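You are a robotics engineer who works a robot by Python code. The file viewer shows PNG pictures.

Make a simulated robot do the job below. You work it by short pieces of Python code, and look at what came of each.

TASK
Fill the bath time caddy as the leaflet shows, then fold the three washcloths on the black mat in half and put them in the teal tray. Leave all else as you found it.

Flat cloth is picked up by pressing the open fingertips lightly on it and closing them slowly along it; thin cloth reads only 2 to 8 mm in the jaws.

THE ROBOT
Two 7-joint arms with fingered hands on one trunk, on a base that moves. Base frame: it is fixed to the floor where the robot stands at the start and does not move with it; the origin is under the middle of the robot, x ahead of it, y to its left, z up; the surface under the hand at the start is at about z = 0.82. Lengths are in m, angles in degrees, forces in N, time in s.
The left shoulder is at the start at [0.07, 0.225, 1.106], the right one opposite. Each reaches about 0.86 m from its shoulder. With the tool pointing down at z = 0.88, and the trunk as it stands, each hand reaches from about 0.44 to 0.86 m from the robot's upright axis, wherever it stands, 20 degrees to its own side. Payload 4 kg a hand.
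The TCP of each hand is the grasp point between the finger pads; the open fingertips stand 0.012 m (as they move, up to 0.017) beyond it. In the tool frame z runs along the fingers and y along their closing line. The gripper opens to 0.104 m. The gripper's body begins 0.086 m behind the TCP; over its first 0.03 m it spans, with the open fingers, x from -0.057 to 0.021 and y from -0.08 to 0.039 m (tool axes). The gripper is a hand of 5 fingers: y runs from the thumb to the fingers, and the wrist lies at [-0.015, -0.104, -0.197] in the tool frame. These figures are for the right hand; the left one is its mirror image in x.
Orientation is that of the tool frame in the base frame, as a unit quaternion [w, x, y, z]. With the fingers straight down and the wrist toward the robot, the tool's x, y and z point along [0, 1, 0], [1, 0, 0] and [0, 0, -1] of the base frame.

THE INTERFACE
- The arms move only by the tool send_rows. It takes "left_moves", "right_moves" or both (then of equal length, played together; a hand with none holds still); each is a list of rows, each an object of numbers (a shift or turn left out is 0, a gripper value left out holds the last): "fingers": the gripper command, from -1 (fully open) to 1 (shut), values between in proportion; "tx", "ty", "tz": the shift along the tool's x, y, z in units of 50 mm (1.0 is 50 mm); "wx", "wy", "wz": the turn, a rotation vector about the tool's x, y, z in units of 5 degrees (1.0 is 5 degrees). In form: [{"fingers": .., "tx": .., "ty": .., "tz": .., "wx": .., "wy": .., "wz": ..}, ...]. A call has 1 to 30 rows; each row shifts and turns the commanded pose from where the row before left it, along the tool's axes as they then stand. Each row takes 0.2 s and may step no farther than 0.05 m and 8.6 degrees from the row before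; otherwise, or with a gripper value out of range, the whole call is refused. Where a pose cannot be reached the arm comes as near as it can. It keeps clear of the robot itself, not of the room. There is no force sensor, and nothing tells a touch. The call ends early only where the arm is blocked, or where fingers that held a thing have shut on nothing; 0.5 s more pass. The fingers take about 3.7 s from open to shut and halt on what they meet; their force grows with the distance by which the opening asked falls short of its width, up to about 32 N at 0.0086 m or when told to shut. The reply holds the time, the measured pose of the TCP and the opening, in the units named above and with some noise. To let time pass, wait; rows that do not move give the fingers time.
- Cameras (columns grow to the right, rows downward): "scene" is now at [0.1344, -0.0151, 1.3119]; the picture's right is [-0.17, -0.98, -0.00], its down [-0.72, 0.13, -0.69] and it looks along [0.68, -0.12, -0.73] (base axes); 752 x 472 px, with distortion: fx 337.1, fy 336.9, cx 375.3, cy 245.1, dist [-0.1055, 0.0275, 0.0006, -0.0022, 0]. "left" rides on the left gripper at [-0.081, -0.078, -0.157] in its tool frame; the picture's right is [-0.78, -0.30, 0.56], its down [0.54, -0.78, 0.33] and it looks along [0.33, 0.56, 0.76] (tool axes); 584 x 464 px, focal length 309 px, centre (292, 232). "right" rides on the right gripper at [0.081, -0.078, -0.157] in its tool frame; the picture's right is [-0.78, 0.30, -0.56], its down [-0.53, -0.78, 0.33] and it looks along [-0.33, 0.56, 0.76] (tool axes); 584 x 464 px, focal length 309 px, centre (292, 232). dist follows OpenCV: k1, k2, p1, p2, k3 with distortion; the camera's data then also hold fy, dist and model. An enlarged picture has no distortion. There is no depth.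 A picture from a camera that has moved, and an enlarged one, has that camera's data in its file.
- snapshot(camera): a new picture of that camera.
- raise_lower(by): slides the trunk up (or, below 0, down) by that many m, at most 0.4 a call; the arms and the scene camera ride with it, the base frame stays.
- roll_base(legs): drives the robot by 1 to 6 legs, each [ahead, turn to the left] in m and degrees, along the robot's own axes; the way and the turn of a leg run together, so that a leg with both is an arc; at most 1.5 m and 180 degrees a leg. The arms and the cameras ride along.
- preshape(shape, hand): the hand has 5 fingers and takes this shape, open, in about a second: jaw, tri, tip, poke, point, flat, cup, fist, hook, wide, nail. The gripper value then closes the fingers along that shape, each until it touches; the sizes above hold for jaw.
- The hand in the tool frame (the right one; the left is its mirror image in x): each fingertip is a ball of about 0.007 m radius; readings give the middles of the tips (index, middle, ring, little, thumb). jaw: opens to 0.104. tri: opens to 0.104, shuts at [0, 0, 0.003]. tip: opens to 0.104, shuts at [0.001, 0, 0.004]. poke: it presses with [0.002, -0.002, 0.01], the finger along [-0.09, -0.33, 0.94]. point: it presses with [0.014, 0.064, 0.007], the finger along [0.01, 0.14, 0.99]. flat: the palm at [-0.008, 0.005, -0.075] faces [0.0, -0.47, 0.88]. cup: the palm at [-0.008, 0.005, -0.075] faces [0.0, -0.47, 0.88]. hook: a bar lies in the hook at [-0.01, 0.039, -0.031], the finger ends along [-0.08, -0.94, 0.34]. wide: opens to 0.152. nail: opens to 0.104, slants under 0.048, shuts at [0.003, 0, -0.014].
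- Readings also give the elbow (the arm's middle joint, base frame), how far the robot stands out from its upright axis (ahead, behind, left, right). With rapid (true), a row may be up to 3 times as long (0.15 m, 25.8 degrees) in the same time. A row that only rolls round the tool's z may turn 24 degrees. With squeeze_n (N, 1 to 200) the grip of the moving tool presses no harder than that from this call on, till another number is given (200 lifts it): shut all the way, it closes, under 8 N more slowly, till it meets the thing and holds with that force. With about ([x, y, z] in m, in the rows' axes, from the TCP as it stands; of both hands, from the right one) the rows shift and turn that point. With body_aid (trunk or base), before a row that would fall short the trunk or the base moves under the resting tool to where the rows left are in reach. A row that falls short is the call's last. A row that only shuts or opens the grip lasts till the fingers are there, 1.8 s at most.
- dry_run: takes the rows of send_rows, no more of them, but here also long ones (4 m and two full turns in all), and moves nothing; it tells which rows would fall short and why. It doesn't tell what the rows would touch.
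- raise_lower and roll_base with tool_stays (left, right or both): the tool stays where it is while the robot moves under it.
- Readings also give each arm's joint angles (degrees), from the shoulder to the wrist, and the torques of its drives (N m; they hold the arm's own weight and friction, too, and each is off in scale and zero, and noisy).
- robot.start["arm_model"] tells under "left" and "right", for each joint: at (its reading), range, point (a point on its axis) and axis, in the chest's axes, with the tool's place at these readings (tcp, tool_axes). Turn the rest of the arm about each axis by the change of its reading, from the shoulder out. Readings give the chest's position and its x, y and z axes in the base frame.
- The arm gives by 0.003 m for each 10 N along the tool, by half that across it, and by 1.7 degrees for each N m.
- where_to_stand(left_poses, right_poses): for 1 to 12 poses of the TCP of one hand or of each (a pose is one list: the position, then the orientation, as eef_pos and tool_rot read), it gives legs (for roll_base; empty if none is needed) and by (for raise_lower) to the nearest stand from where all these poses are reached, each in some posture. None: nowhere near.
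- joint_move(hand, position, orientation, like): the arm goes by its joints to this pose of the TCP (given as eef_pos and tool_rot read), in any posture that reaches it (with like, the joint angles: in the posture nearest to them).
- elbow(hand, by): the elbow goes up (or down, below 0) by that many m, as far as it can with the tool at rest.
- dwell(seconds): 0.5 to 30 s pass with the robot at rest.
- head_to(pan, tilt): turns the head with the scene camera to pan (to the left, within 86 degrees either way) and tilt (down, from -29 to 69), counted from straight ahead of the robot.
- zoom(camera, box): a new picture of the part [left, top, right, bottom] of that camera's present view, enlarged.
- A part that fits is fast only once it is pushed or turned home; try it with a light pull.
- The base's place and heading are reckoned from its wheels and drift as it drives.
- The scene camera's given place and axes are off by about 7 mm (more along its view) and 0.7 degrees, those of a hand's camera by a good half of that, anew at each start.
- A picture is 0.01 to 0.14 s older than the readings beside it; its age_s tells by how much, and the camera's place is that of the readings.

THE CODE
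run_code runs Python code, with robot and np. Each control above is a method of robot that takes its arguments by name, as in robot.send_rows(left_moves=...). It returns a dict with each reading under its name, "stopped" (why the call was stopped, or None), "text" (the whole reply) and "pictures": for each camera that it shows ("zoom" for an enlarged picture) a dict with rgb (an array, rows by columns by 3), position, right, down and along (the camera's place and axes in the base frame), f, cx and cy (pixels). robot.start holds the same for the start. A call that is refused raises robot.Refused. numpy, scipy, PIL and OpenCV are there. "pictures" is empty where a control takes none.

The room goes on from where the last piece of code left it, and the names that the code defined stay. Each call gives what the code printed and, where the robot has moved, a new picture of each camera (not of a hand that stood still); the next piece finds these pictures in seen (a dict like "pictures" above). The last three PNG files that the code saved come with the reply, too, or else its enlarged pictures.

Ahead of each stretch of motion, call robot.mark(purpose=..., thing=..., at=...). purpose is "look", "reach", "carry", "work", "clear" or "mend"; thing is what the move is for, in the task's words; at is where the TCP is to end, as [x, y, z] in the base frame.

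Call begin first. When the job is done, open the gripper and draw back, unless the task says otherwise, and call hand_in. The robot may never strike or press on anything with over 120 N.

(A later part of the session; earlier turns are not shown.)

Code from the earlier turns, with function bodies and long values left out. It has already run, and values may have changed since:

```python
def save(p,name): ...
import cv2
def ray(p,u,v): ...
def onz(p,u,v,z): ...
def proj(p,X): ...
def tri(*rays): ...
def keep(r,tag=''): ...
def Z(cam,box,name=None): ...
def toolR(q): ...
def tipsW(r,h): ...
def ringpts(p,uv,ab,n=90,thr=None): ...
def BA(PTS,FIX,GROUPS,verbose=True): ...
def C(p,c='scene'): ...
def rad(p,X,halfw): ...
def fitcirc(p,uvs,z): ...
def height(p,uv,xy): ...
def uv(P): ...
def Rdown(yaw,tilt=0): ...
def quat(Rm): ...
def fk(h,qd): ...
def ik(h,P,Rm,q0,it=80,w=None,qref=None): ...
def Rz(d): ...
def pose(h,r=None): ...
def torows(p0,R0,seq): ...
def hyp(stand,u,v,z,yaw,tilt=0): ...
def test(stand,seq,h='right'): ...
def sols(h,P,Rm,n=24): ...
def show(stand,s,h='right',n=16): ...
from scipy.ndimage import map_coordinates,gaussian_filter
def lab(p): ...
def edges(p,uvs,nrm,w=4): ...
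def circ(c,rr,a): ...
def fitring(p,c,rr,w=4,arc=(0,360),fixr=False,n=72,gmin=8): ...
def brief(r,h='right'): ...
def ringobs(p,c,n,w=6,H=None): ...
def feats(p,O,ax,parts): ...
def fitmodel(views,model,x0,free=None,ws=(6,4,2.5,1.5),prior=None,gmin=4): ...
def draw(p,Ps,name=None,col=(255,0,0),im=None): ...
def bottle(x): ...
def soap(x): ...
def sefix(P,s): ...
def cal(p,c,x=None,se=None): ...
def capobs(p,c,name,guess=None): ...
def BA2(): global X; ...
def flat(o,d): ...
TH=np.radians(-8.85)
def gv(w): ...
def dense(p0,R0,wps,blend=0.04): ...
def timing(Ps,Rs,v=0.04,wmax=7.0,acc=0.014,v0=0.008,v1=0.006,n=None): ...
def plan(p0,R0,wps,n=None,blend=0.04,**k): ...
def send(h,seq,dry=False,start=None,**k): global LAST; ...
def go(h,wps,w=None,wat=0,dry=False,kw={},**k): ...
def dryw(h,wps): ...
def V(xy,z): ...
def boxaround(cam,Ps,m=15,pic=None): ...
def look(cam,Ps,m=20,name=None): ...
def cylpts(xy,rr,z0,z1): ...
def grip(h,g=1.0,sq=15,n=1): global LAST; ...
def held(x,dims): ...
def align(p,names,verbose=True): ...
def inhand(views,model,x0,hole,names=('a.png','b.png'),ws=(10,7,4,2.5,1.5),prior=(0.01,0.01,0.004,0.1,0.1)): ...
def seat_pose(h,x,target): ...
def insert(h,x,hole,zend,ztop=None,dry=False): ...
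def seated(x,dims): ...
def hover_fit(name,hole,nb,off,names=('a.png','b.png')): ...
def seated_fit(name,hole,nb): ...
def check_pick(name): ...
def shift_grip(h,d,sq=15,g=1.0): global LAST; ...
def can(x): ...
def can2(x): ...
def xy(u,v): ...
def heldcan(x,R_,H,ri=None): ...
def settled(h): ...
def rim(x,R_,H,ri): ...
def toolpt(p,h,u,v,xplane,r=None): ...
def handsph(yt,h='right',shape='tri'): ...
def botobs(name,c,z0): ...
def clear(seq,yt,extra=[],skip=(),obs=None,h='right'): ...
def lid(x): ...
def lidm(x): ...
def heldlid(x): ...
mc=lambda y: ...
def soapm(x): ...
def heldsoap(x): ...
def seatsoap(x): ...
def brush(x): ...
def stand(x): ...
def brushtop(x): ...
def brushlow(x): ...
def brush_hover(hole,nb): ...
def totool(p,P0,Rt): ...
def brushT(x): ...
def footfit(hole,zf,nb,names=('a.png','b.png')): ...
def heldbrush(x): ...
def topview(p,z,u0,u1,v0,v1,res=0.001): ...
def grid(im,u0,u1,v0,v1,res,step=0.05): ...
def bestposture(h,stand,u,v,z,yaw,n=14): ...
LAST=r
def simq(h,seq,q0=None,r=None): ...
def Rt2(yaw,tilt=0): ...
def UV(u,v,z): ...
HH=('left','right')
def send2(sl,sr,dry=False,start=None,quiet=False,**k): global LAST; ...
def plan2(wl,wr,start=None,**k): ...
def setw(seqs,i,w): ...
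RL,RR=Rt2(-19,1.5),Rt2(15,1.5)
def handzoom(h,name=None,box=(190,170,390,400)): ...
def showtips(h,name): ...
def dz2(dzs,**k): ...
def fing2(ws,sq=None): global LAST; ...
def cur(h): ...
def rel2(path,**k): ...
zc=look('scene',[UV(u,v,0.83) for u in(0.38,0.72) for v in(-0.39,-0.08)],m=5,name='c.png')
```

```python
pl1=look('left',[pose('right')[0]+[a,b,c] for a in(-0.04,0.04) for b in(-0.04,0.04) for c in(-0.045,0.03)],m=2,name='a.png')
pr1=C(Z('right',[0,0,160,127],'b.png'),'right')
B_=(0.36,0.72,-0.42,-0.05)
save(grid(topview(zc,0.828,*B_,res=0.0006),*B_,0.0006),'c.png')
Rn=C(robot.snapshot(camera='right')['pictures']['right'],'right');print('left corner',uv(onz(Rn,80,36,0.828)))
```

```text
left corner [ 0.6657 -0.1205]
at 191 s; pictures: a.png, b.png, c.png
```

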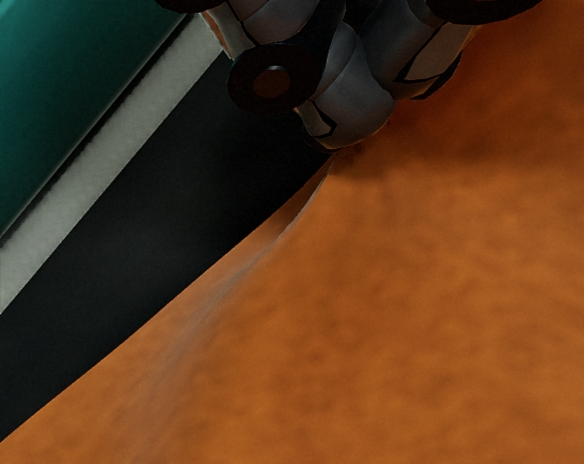

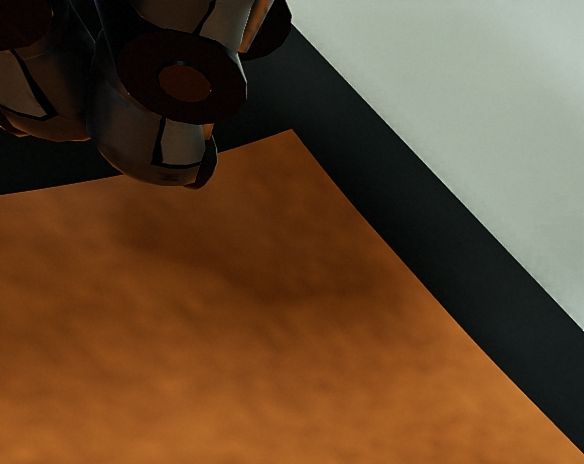

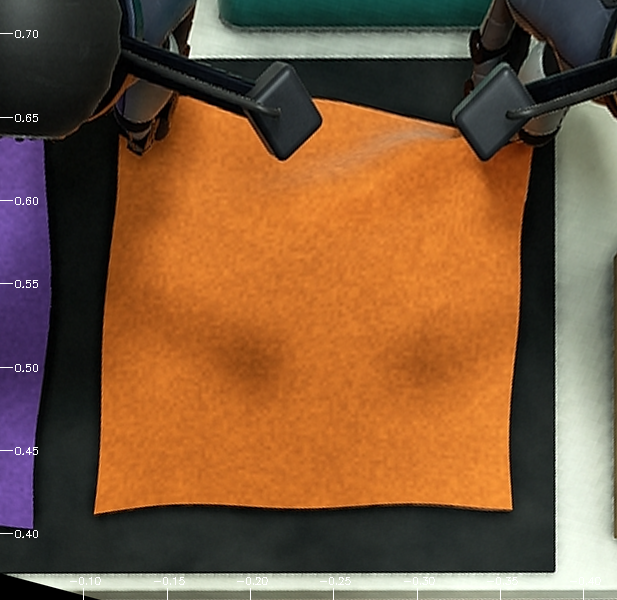

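```python
def fing1(h,ws,sq=None):
    global LAST
    rows=[dict(fingers=gv(w) if w>0 else 1.0) for w in ws];kw={} if sq is None else dict(squeeze_n=sq)
    r=robot.send_rows(**{h+'_moves':rows},**kw);LAST=r;p=pose(h)[0];print('t',r['t'],r['stopped'],h,np.round([*uv(p),p[2]],4),'w',r[h+'_grip_width'],r[h+'_fingertips']);return r
robot.mark(purpose='mend',thing='orange washcloth',at=[*map(float,xy(0.624,-0.153)),0.836])
c,Rm=cur('left');g=np.array([0.624,-0.153]);seq=[]
for i,z in enumerate([0.867,0.866,0.865,0.863,0.860,0.857,0.853,0.849,0.845,0.841,0.838,0.835]):
    a=min(1,(i+1)/7);seq.append([UV(*(c[:2]*(1-a)+g*a),z),RL,gv(0.056) if i==0 else None])
r=send('left',seq);print(r['left_joint torques']);showtips('left','a.png')
r=fing1('left',[0.052,0.048,0.044,0.040,0.036,0.032,0.028],20);handzoom('left','b.png');print(r['right_grip_width'])
pr1=C(Z('right',[0,0,200,160],'c.png'),'right')
```

```text
t 193.6 stopped None | left [0.5929, -0.2478, 0.8375] [0.01, 0.856, 0.517, 0.009] w 0.0562 q [66.5, 12.1, -104.1, 79.9, 28.4, -52.5, 77.0] elbow [0.453, 0.097, 1.153] chest [0.0462, -0.1163, 1.2871]
  err mm [-0.1 -0.6  2.5] deg [ 0.25 -0.15  0.12] rows 12
[12.47, -0.69, 4.6, 0.85, -0.28, 0.44, -0.03]
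left [[0.6556, -0.1706, 0.8344], [0.661, -0.1546, 0.8347], [0.667, -0.1387, 0.8389], [0.6738, -0.1248, 0.8508], [0.5886, -0.1413, 0.8329]]
t 197.9 None left [ 0.6244 -0.1535  0.836 ] w 0.0236 [[-0.0054, 0.0166, 0.0028], [0.0112, 0.0192, 0.0027], [0.0284, 0.0154, 0.0013], [0.0419, 0.0176, -0.0121], [-0.0012, -0.008, -0.0001]]
0.0047
at 198 s; pictures: scene, left, a.png, b.png, c.png
```

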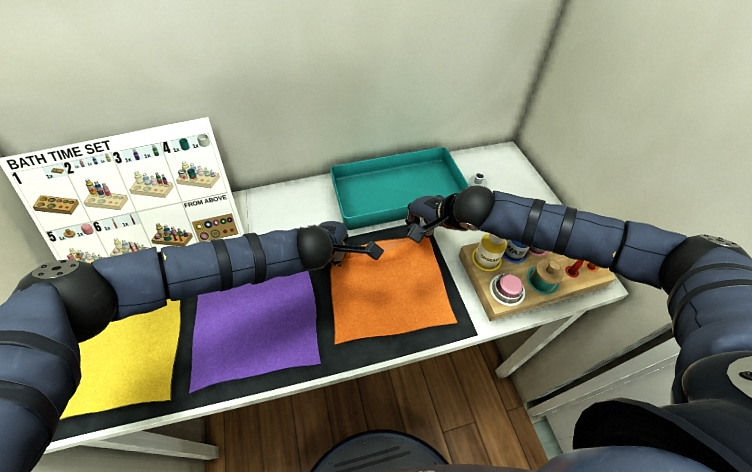

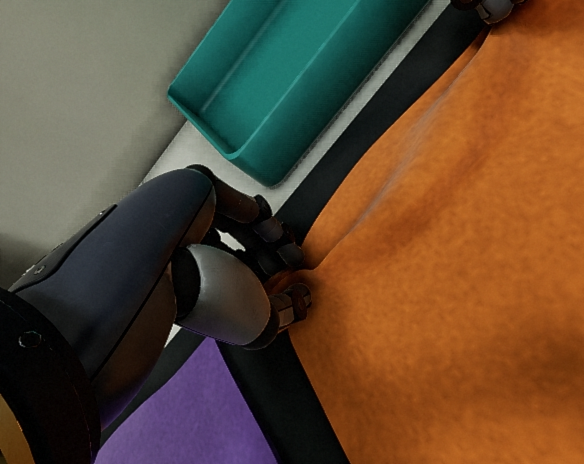

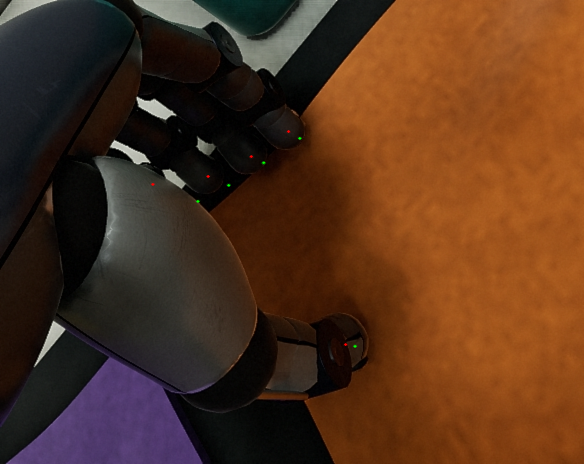

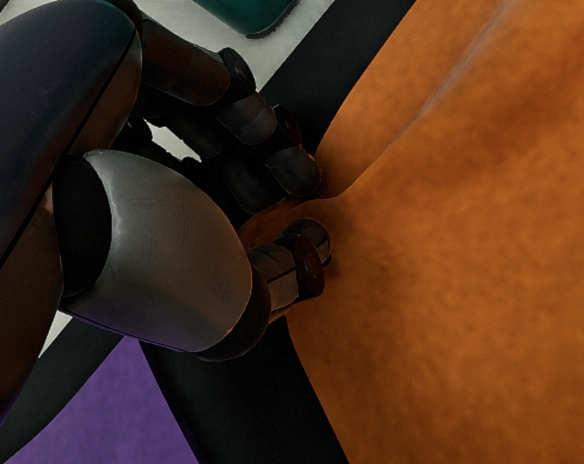

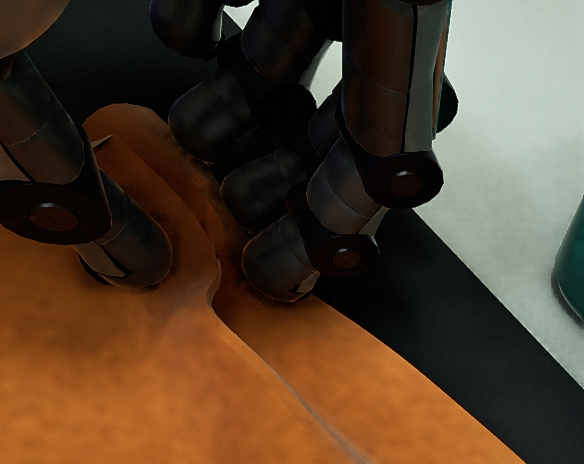

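```python
r=fing1('left',[0.020,0.014,0],20)
c,Rm=cur('left');cr,_=cur('right')
r=send('left',[[UV(c[0]+du,c[1],c[2]+dz),Rm,None] for du,dz in((0,0.007),(-0.002,0.016),(-0.005,0.025),(-0.008,0.033))]);print(r['right_grip_width'],r['left_fingertips'])
handzoom('left','a.png',(150,130,430,430));pr1=C(Z('right',[0,0,200,160],'b.png'),'right');zc=look('scene',[UV(u,v,0.83) for u in(0.38,0.72) for v in(-0.39,-0.08)],m=5)
save(grid(topview(zc,0.828,*B_,res=0.0006),*B_,0.0006),'c.png')
```

```text
t 199.5 None left [ 0.6237 -0.1537  0.8365] w 0.0125 [[-0.0056, 0.0124, 0.003], [0.0111, 0.0144, 0.0023], [0.028, 0.0104, -0.0002], [0.0429, 0.0111, -0.0119], [-0.0019, -0.0042, 0.0005]]
t 200.8 stopped None | left [0.5854, -0.2462, 0.868] [0.011, 0.856, 0.517, 0.009] w 0.0074 q [69.7, 14.0, -103.6, 86.2, 30.3, -56.5, 77.6] elbow [0.46, 0.107, 1.169] chest [0.047, -0.1166, 1.2866]
  err mm [ 0.7  0.4 -1.5] deg [0. 0. 0.] rows 4
0.0047 [[-0.0045, 0.0122, 0.004], [0.0116, 0.0132, 0.0039], [0.028, 0.0064, 0.0002], [0.0422, 0.0094, -0.0117], [-0.0011, -0.0033, 0.0017]]
at 201 s; pictures: scene, left, a.png, b.png, c.png
```

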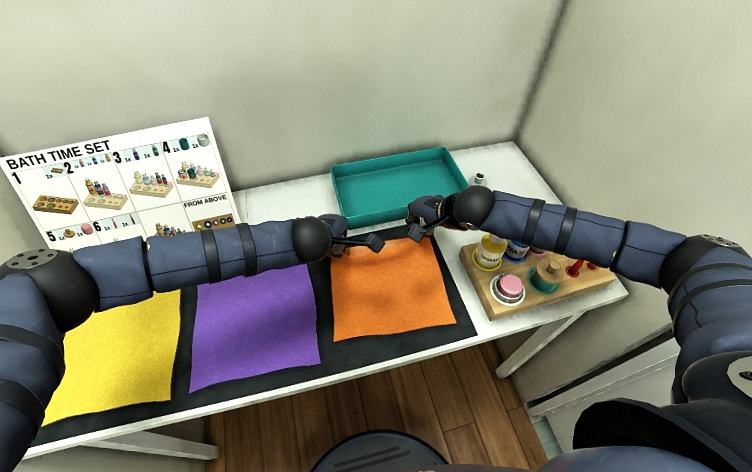

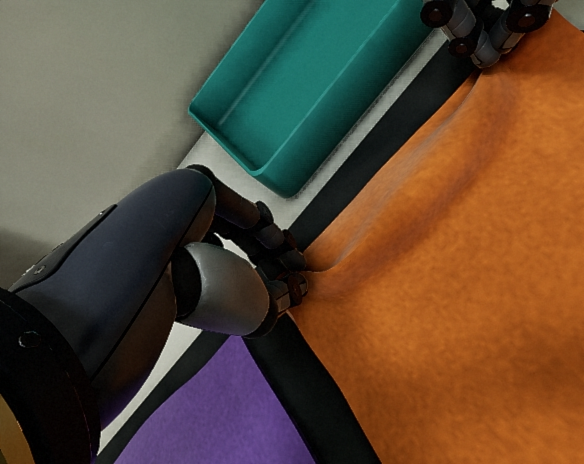

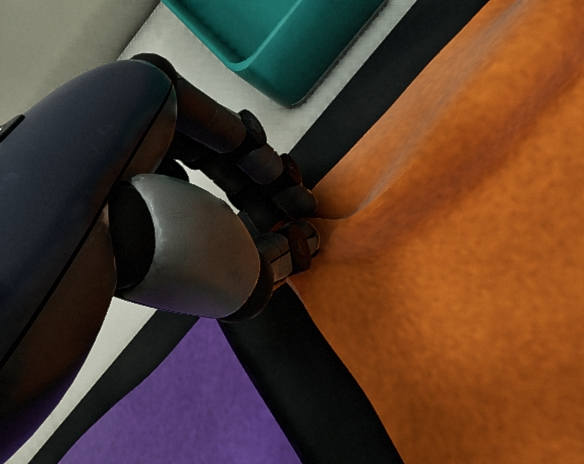

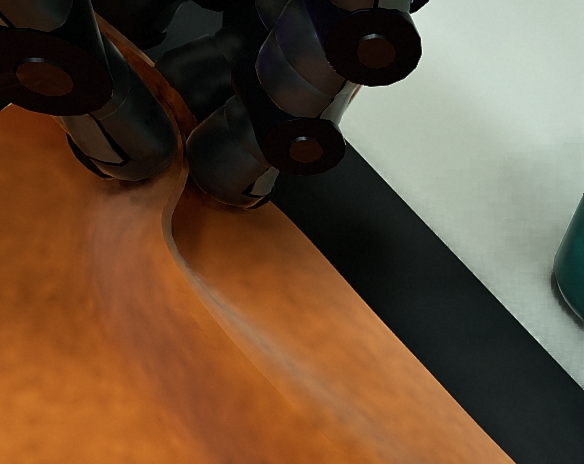

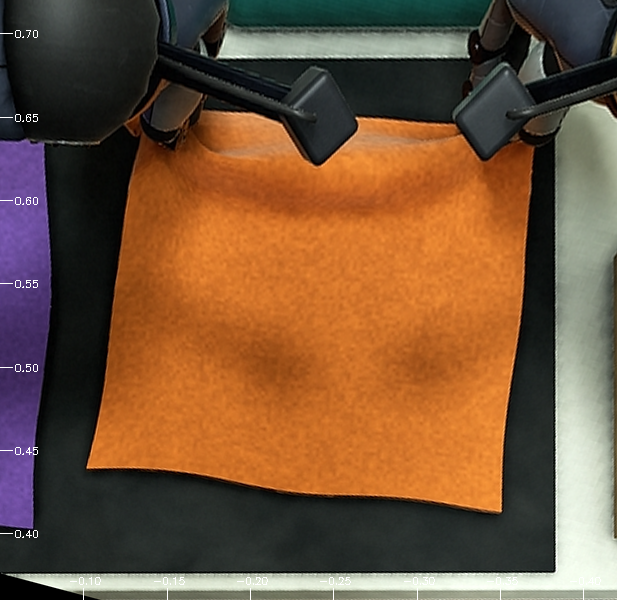

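```python
robot.mark(purpose='work',thing='orange washcloth',at=[*map(float,xy(0.455,-0.329)),0.856])
RL2,RR2=Rt2(-22,10),Rt2(10,10)
wl=[(UV(0.585,-0.151,0.908),RL,0.03),(UV(0.525,-0.146,0.908),RL2,0.03),(UV(0.495,-0.144,0.875),RL2,0.02),(UV(0.492,-0.144,0.858),RL2)]
wr=[(UV(0.575,-0.334,0.915),RR,0.03),(UV(0.495,-0.330,0.915),RR2,0.03),(UV(0.458,-0.328,0.878),RR2,0.02),(UV(0.453,-0.328,0.858),RR2)]
sl,sr=plan2(wl,wr,v=0.016,acc=0.006,v0=0.006,v1=0.004);d=send2(sl,sr,True);print(d,len(sl))
def clothviews(c=(-0.39,-0.08)):
    global zc
    zc=look('scene',[UV(u,v,0.83) for u in(0.37,0.70) for v in c],m=5,name='c.png')
    save(robot.snapshot(camera='left')['pictures']['left'],'a.png') if False else None
if d.startswith('every'):
    r=send2(sl,sr)
    handzoom('left','a.png',(200,0,584,400));handzoom('right','b.png',(0,0,384,400));clothviews()
```

```text
every row is in reach 15
t 204.3 stopped None chest [0.047, -0.1165, 1.2877] rows 15
  left [ 0.4919 -0.1436  0.8588] err [-0.1  0.4  0.8] w 0.0074 q [  61.   21. -110.  111.    3.  -70.   94.] E [0.41 0.22 1.13] tq [11.52, -0.06, 4.86, 2.77, -0.98, -0.02, -0.08]
  right [ 0.4531 -0.328   0.8574] err [ 0.1 -0.  -0.6] w 0.0042 q [ 15.  65. -65. 128.  -9. -53.  77.] E [ 0.18 -0.62  1.14] tq [5.44, 7.13, 4.12, 4.57, -0.58, 0.07, 0.07]
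at 204 s; pictures: scene, right, left, a.png, b.png, c.png
```

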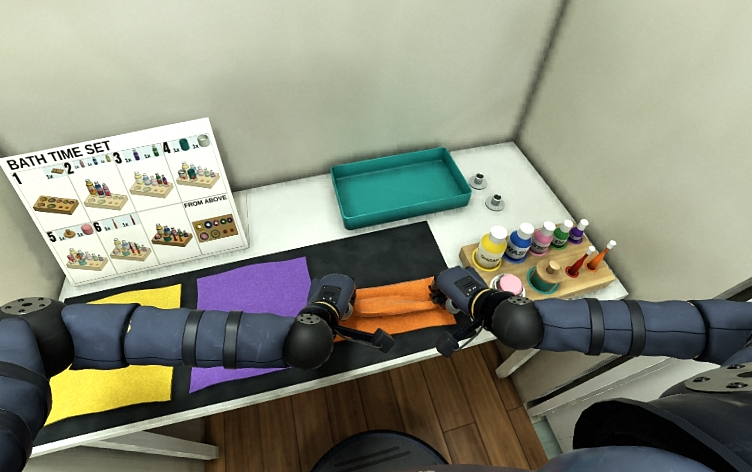

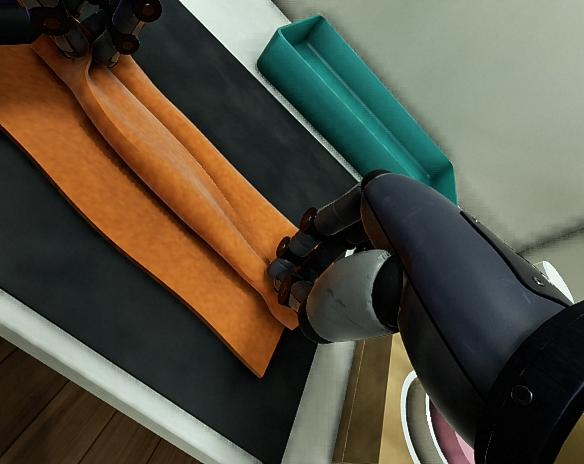

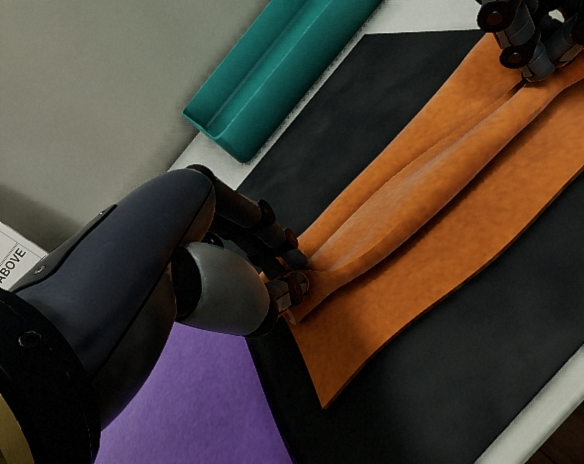

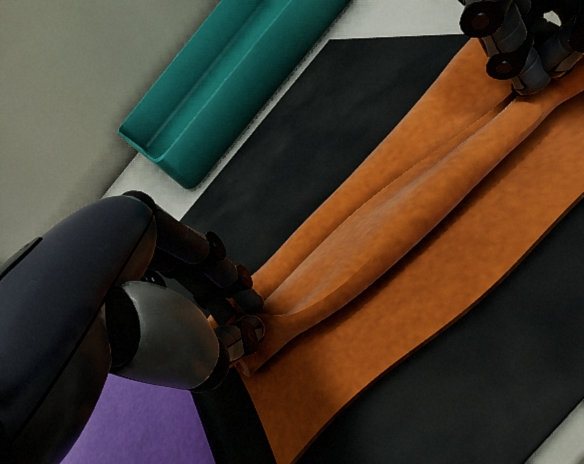

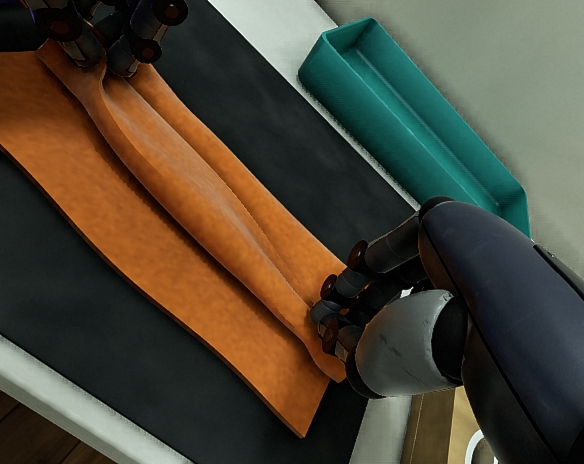

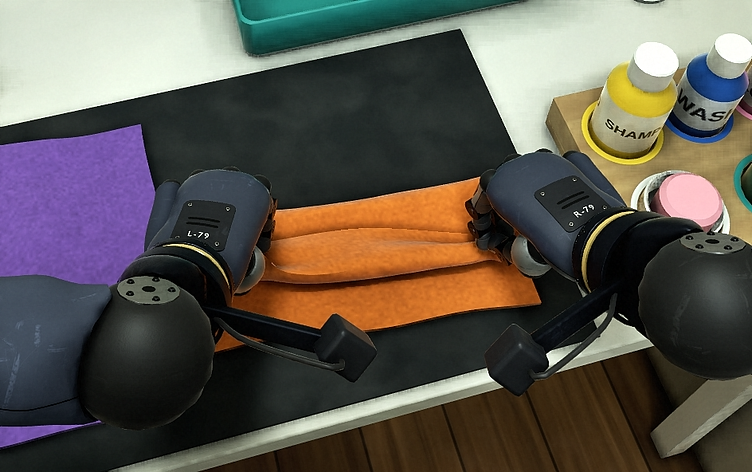

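```python
robot.mark(purpose='clear',thing='orange washcloth',at=[*map(float,xy(0.43,-0.33)),0.87])
S=[]
for h in HH:
    p,Rm=pose(h);f=Rm[:,1].copy();f[2]=0;f/=np.linalg.norm(f)
    S.append([[p-f*0.0028*(i+1)+[0,0,0.0006*(i+1)],Rm,gv(0.056) if i==0 else None] for i in range(9)])
r=send2(*S)
handzoom('left','a.png',(200,0,584,440));handzoom('right','b.png',(0,0,384,440));clothviews()
```

```text
t 207.1 stopped None chest [0.047, -0.1165, 1.2874] rows 9
  left [ 0.4681 -0.1336  0.864 ] err [-0.3  0.6 -0.2] w 0.0572 q [  61.   23. -111.  116.    1.  -74.   95.] E [0.4  0.23 1.13] tq [10.9, 0.07, 5.08, 3.45, -1.07, 0.02, -0.02]
  right [ 0.428  -0.3318  0.8628] err [-0.1  0.6  0. ] w 0.0541 q [ 13.  68. -67. 132. -13. -54.  81.] E [ 0.17 -0.63  1.15] tq [5.59, 6.39, 3.8, 4.52, -0.6, 0.0, 0.02]
at 207 s; pictures: scene, right, left, a.png, b.png, c.png
```

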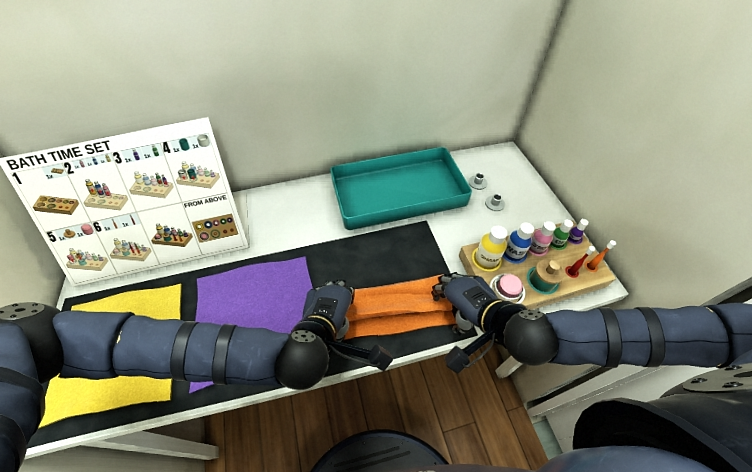

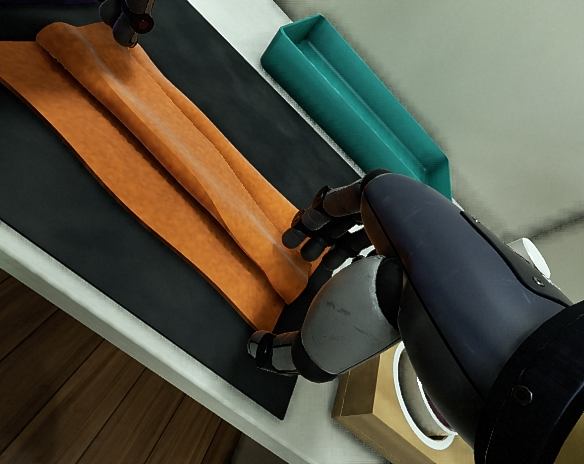

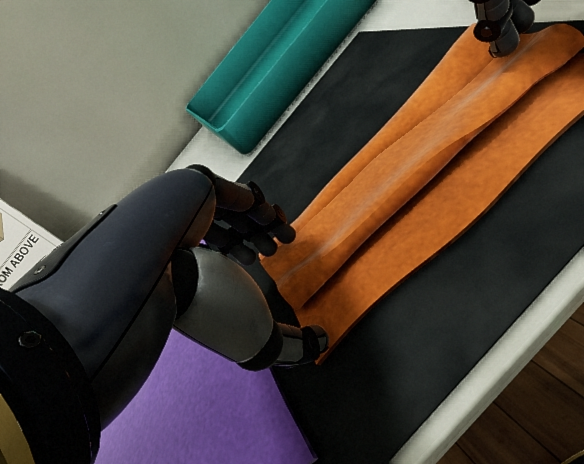

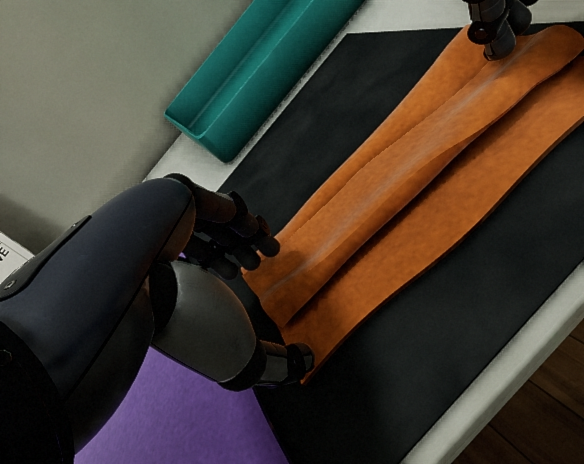

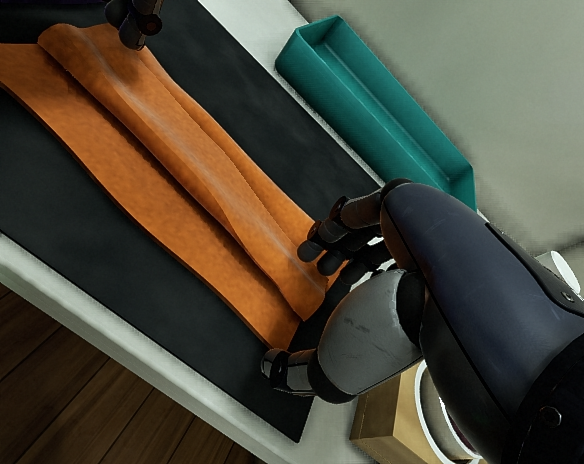

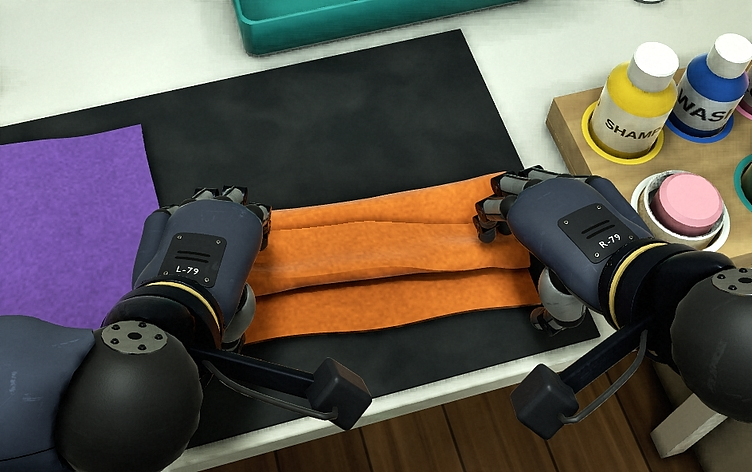

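```python
from scipy.ndimage import uniform_filter
def topview2(p,z,u0,u1,v0,v1,res):
    U,Vv=np.meshgrid(np.arange(u1,u0,-res),np.arange(v1,v0,-res),indexing='ij')
    P=np.stack([U*np.cos(TH)-Vv*np.sin(TH),U*np.sin(TH)+Vv*np.cos(TH),z+0*U],-1)
    q=proj(p,P.reshape(-1,3)).reshape(*U.shape,2).astype(np.float32)
    return cv2.remap(p['_g'],q[...,0],q[...,1],cv2.INTER_LINEAR,borderValue=np.nan)
def sweep(pairs,B,zs,res=0.001,win=11):
    for pr_ in pairs:
        for p in pr_:
            g=np.log(p['rgb'].astype(np.float32).sum(-1)+20);p['_g']=gaussian_filter(g,0.8)
    sc=[]
    for z in zs:
        tot=0
        for a,b in pairs:
            A=topview2(a,z,*B,res);Bb=topview2(b,z,*B,res);m=np.isfinite(A)&np.isfinite(Bb);A=np.nan_to_num(A);Bb=np.nan_to_num(Bb)
            A=A-gaussian_filter(A,3);Bb=Bb-gaussian_filter(Bb,3);A=np.clip(A,-0.04,0.04);Bb=np.clip(Bb,-0.04,0.04)
            tot=tot+m*uniform_filter(A*Bb,win)/np.sqrt(uniform_filter(A*A,win)*uniform_filter(Bb*Bb,win)+1e-10)
        sc.append(tot/len(pairs))
    sc=np.array(sc);return np.array(zs)[sc.argmax(0)],sc.max(0)
def hmap(Hm,sc,B,name,res=0.001,z0=0.82,z1=0.87,thr=0.35,k=2):
    im=cv2.applyColorMap(np.clip((Hm-z0)/(z1-z0)*255,0,255).astype(np.uint8),cv2.COLORMAP_TURBO)[...,::-1].copy();im[sc<thr]=0
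    im=cv2.resize(im,None,fx=k,fy=k,interpolation=cv2.INTER_NEAREST);save(grid(im,*B,res/k),name)
B2=(0.38,0.60,-0.40,-0.07)
pL=look('left',[UV(u,v,0.84) for u in B2[:2] for v in B2[2:]],m=0);pR=look('right',[UV(u,v,0.84) for u in B2[:2] for v in B2[2:]],m=0);pS=look('scene',[UV(u,v,0.84) for u in B2[:2] for v in B2[2:]],m=0)
Hm,sc=sweep([(pR,pS),(pL,pR)],B2,np.arange(0.818,0.872,0.001));hmap(Hm,sc,B2,'a.png')
save(grid(topview(pS,0.838,*B2,res=0.0005),*B2,0.0005),'b.png');save(grid(topview(pR,0.838,*B2,res=0.0005),*B2,0.0005),'c.png')
for v in(-0.18,-0.22,-0.26,-0.30):
    j=int((B2[3]-v)/0.001);print(v,[(round(B2[1]-i*0.001,3),round(float(np.median(Hm[i,j-4:j+5])),3)) for i in range(40,200,8) if np.median(sc[i,j-4:j+5])>0.3])
for h in HH: print(h,np.round([[*uv(t),t[2]] for t in tipsW(LAST,h)],3).tolist())
```

```text
-0.18 [(0.56, 0.818), (0.552, 0.82), (0.544, 0.837), (0.536, 0.836), (0.528, 0.839), (0.52, 0.844), (0.512, 0.84), (0.504, 0.84), (0.496, 0.84), (0.488, 0.818), (0.48, 0.847), (0.472, 0.855), (0.464, 0.831), (0.456, 0.829), (0.448, 0.818), (0.44, 0.83), (0.432, 0.831), (0.424, 0.826), (0.416, 0.84), (0.408, 0.853)]
-0.22 [(0.56, 0.823), (0.552, 0.822), (0.544, 0.825), (0.536, 0.842), (0.528, 0.841), (0.52, 0.843), (0.512, 0.849), (0.504, 0.841), (0.496, 0.841), (0.488, 0.842), (0.48, 0.844), (0.472, 0.849), (0.464, 0.835), (0.456, 0.829), (0.448, 0.839), (0.44, 0.828), (0.432, 0.829), (0.424, 0.832), (0.416, 0.823), (0.408, 0.836)]
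-0.26 [(0.56, 0.818), (0.552, 0.819), (0.544, 0.821), (0.536, 0.838), (0.528, 0.838), (0.52, 0.84), (0.512, 0.846), (0.504, 0.845), (0.496, 0.841), (0.488, 0.842), (0.48, 0.863), (0.472, 0.846), (0.464, 0.849), (0.456, 0.829), (0.448, 0.832), (0.44, 0.842), (0.432, 0.824), (0.424, 0.829), (0.416, 0.825), (0.408, 0.832)]
-0.3 [(0.56, 0.822), (0.552, 0.818), (0.544, 0.82), (0.536, 0.836), (0.528, 0.838), (0.52, 0.838), (0.512, 0.844), (0.504, 0.836), (0.496, 0.822), (0.488, 0.841), (0.48, 0.842), (0.472, 0.846), (0.464, 0.832), (0.456, 0.841), (0.448, 0.84), (0.44, 0.831), (0.432, 0.821), (0.424, 0.83), (0.416, 0.825), (0.408, 0.828)]
left [[0.499, -0.152, 0.866], [0.504, -0.137, 0.867], [0.512, -0.121, 0.871], [0.516, -0.108, 0.882], [0.435, -0.12, 0.855]]
right [[0.463, -0.319, 0.864], [0.465, -0.337, 0.865], [0.468, -0.353, 0.869], [0.47, -0.368, 0.882], [0.394, -0.338, 0.853]]
at 207 s; pictures: a.png, b.png, c.png
```

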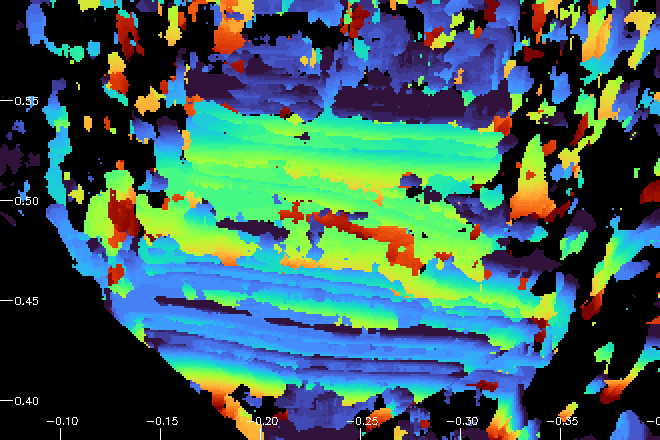

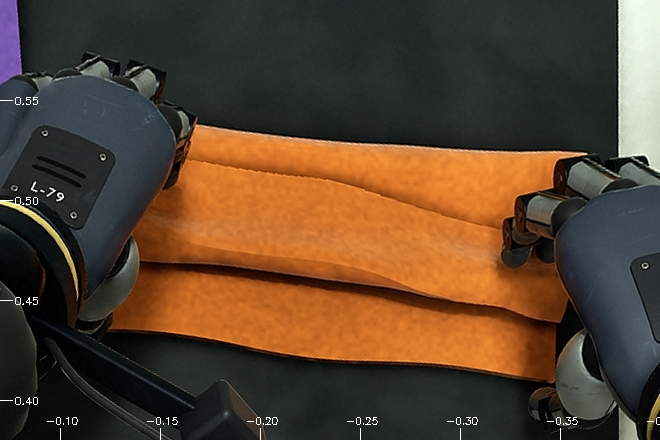

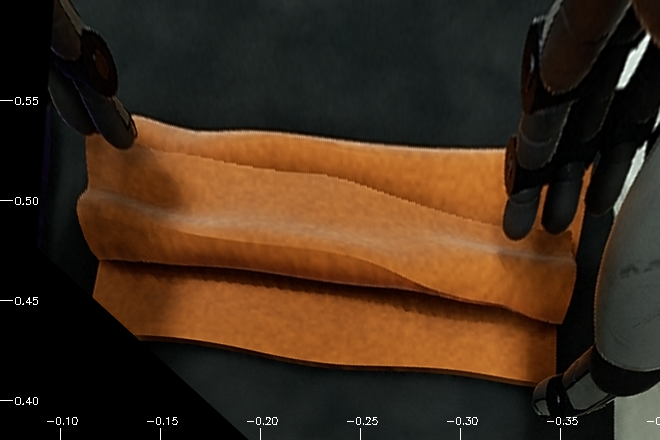

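```python
robot.mark(purpose='mend',thing='orange washcloth',at=[*map(float,xy(0.45,-0.325)),0.846])
RL3,RR3=Rt2(-20,7),Rt2(8,7)
wl=[(UV(0.480,-0.146,0.858),RL3,0.005),(UV(0.480,-0.147,0.8455),RL3)];wr=[(UV(0.449,-0.326,0.858),RR3,0.005),(UV(0.449,-0.325,0.8455),RR3)]
sl,sr=plan2(wl,wr,v=0.009,acc=0.006,v0=0.006,v1=0.003);sl[0][2]=gv(0.050);sr[0][2]=gv(0.047)
r=send2(sl,sr)
r=fing2([0.043,0.037,0.031,0.025],20)
handzoom('left','a.png',(200,0,584,440));handzoom('right','b.png',(0,0,384,440));clothviews()
```

```text
t 208.5 stopped None chest [0.047, -0.1165, 1.2874] rows 5
  left [ 0.4798 -0.1477  0.8456] err [-0.3 -0.7  0.1] w 0.0498 q [  60.   19. -109.  109.    6.  -73.   94.] E [0.41 0.2  1.12] tq [10.81, -0.49, 5.01, 2.8, -1.0, -0.04, 0.06]
  right [ 0.4487 -0.3248  0.8445] err [-0.3  0.2 -1. ] w 0.0469 q [ 16.  63. -66. 127.  -6. -55.  77.] E [ 0.19 -0.62  1.13] tq [5.38, 6.17, 4.18, 4.76, -0.73, 0.2, 0.08]
t 210.8 None
  left [ 0.4799 -0.1477  0.8457] w 0.0188 [[-0.0062, 0.0126, 0.0031], [0.0103, 0.0171, 0.0031], [0.0281, 0.0138, 0.0009], [0.0429, 0.0162, -0.0119], [-0.0012, -0.0066, 0.0004]]
  right [ 0.4487 -0.3249  0.8448] w 0.026 [[0.0058, 0.0206, 0.0049], [-0.0113, 0.0203, 0.0045], [-0.0269, 0.0194, -0.0005], [-0.0432, 0.0211, -0.0119], [0.0, -0.021, 0.0027]]
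at 211 s; pictures: scene, right, left, a.png, b.png, c.png
```

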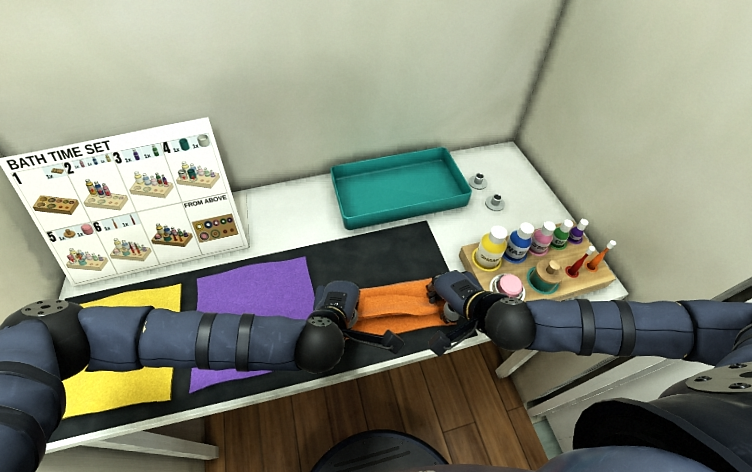

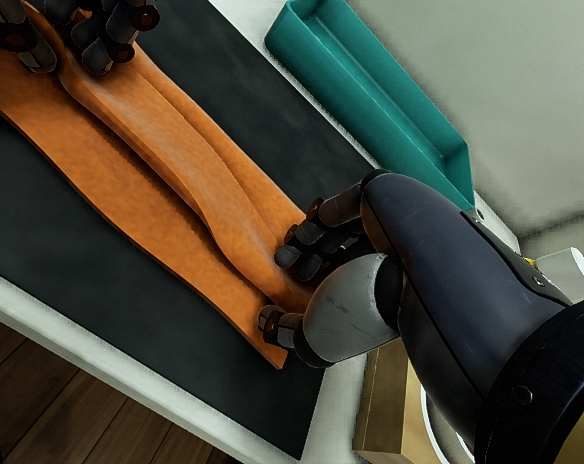

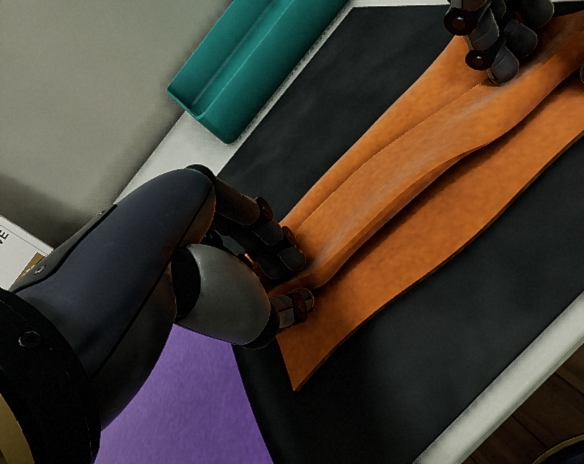

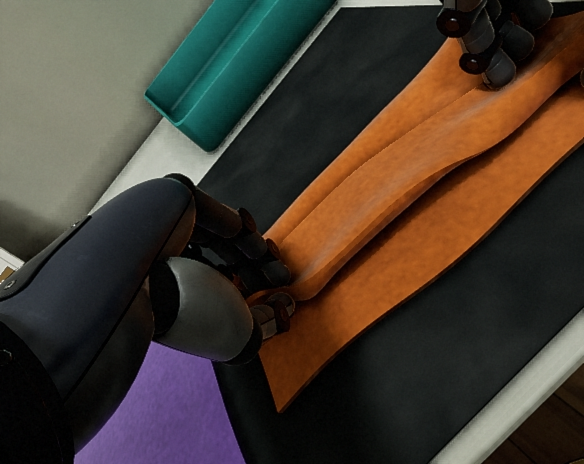

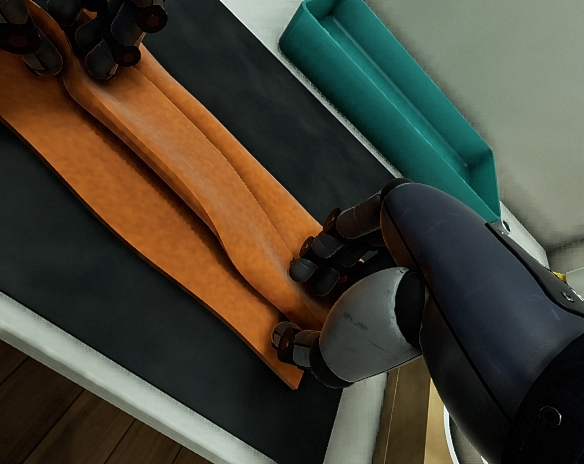

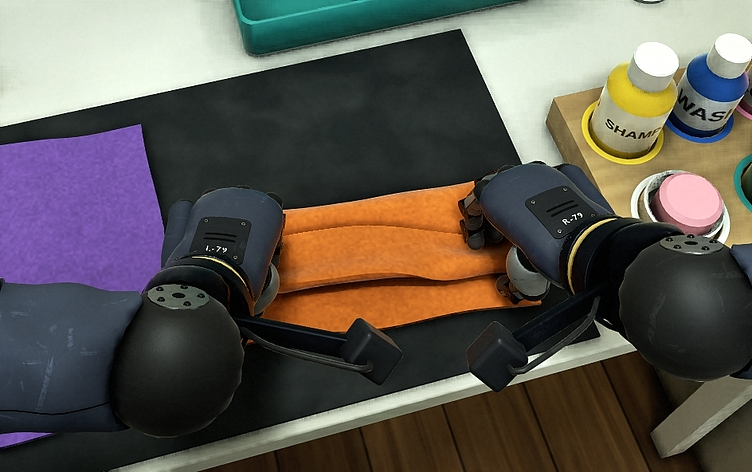

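```python
r=fing2([0.019,0.013,0],20)
r=rel2([(0.001,0,0.007),(0.004,0,0.018),(0.010,0,0.032)])
handzoom('left','a.png',(200,0,584,440));handzoom('right','b.png',(0,0,384,440));clothviews()
```

```text
t 213.2 None
  left [ 0.4798 -0.1477  0.8459] w 0.012 [[-0.006, 0.0114, 0.0035], [0.0109, 0.0112, 0.0016], [0.029, 0.0089, 0.0014], [0.0417, 0.0111, -0.0114], [-0.002, -0.0039, -0.0007]]
  right [ 0.4488 -0.3246  0.8454] w 0.0093 [[0.0058, 0.0113, 0.0038], [-0.0106, 0.0117, 0.0041], [-0.0267, 0.0074, -0.0005], [-0.0434, 0.0088, -0.0121], [0.0021, -0.0047, 0.0004]]
t 214.2 stopped None chest [0.0471, -0.1164, 1.2869] rows 3
  left [ 0.4898 -0.1476  0.8777] err [ 0.   0.1 -0.2] w 0.0063 q [  63.   19. -107.  112.   11.  -75.   92.] E [0.42 0.21 1.14] tq [11.97, -0.51, 5.63, 2.66, -0.81, -0.09, -0.05]
  right [ 0.4587 -0.3247  0.8774] err [-0.1 -0.1 -0. ] w 0.0036 q [ 19.  64. -65. 131.  -0. -58.  74.] E [ 0.19 -0.62  1.14] tq [6.59, 5.66, 4.77, 4.49, -0.52, 0.14, 0.03]
at 214 s; pictures: scene, right, left, a.png, b.png, c.png
```

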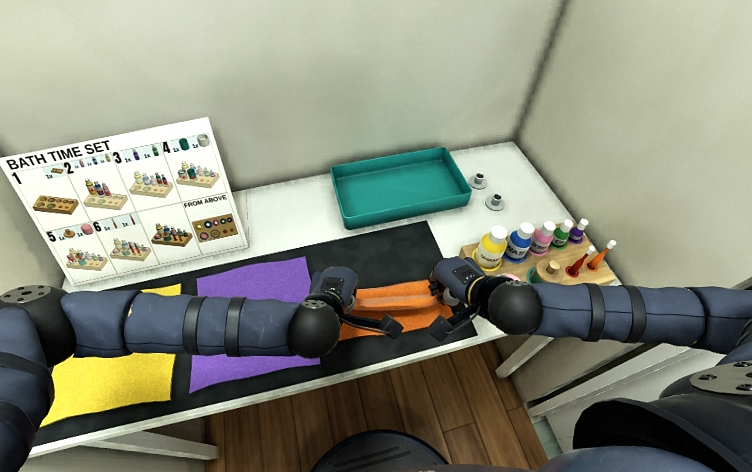

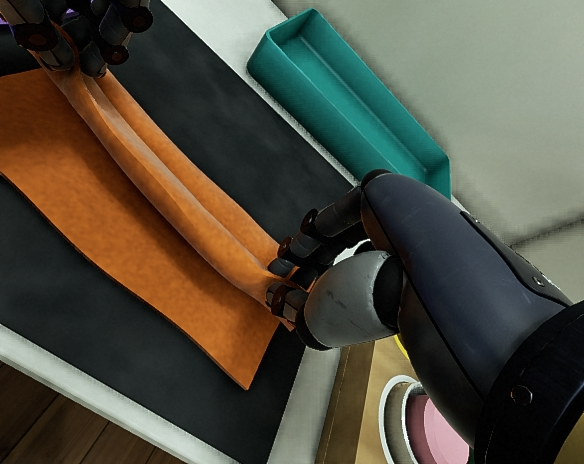

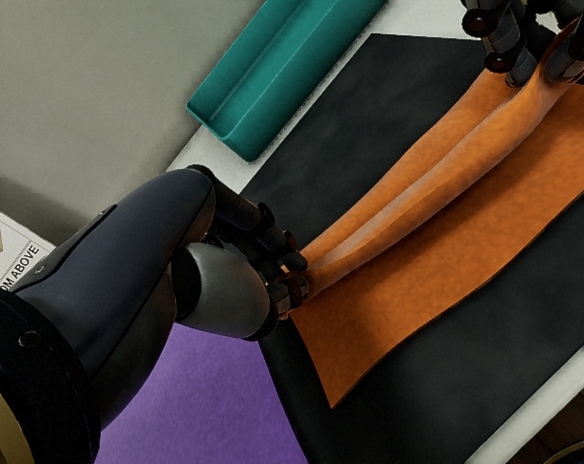

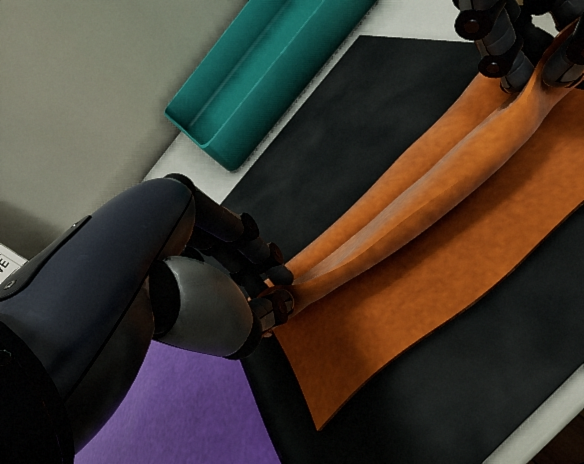

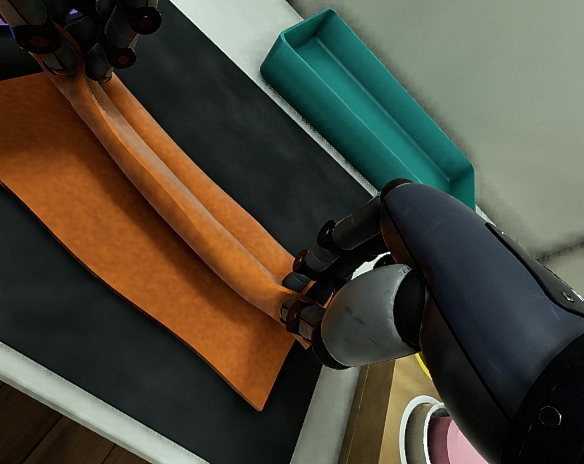

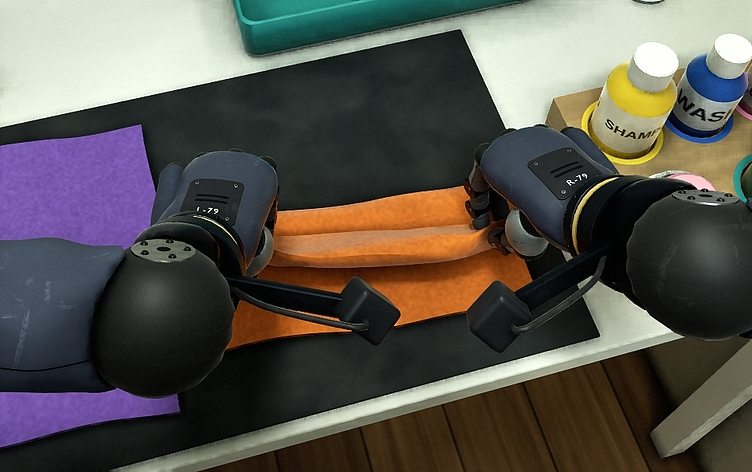

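```python
RL4,RR4=Rt2(-19,0),Rt2(12,0)
wl=[(UV(0.52,-0.149,0.912),RL4,0.03),(UV(0.585,-0.151,0.905),RL4,0.03),(UV(0.616,-0.152,0.872),RL4,0.012),(UV(0.610,-0.152,0.850),RL4)]
wr=[(UV(0.50,-0.328,0.916),RR4,0.03),(UV(0.58,-0.331,0.908),RR4,0.03),(UV(0.618,-0.333,0.872),RR4,0.012),(UV(0.610,-0.333,0.850),RR4)]
sl,sr=plan2(wl,wr,v=0.018,acc=0.006,v0=0.008,v1=0.004)
r=send2(sl,sr)
handzoom('left','a.png',(200,0,584,440));handzoom('right','b.png',(0,0,384,440));clothviews()
```

```text
t 217.7 stopped None chest [0.0469, -0.1166, 1.2877] rows 14
  left [ 0.6097 -0.1515  0.8503] err [-0.3  0.5  0.3] w 0.0038 q [  67.   14. -103.   84.   30.  -56.   76.] E [0.43 0.18 1.16] tq [14.38, 0.12, 5.41, 1.44, -0.69, 0.02, -0.03]
  right [ 0.6105 -0.3329  0.8499] err [ 0.5 -0.  -0.1] w 0.003 q [ 39.  49. -65.  98.  31. -50.  44.] E [ 0.28 -0.57  1.12] tq [11.71, 4.39, 6.0, 2.82, -0.57, 0.36, 0.06]
at 218 s; pictures: scene, right, left, a.png, b.png, c.png
```

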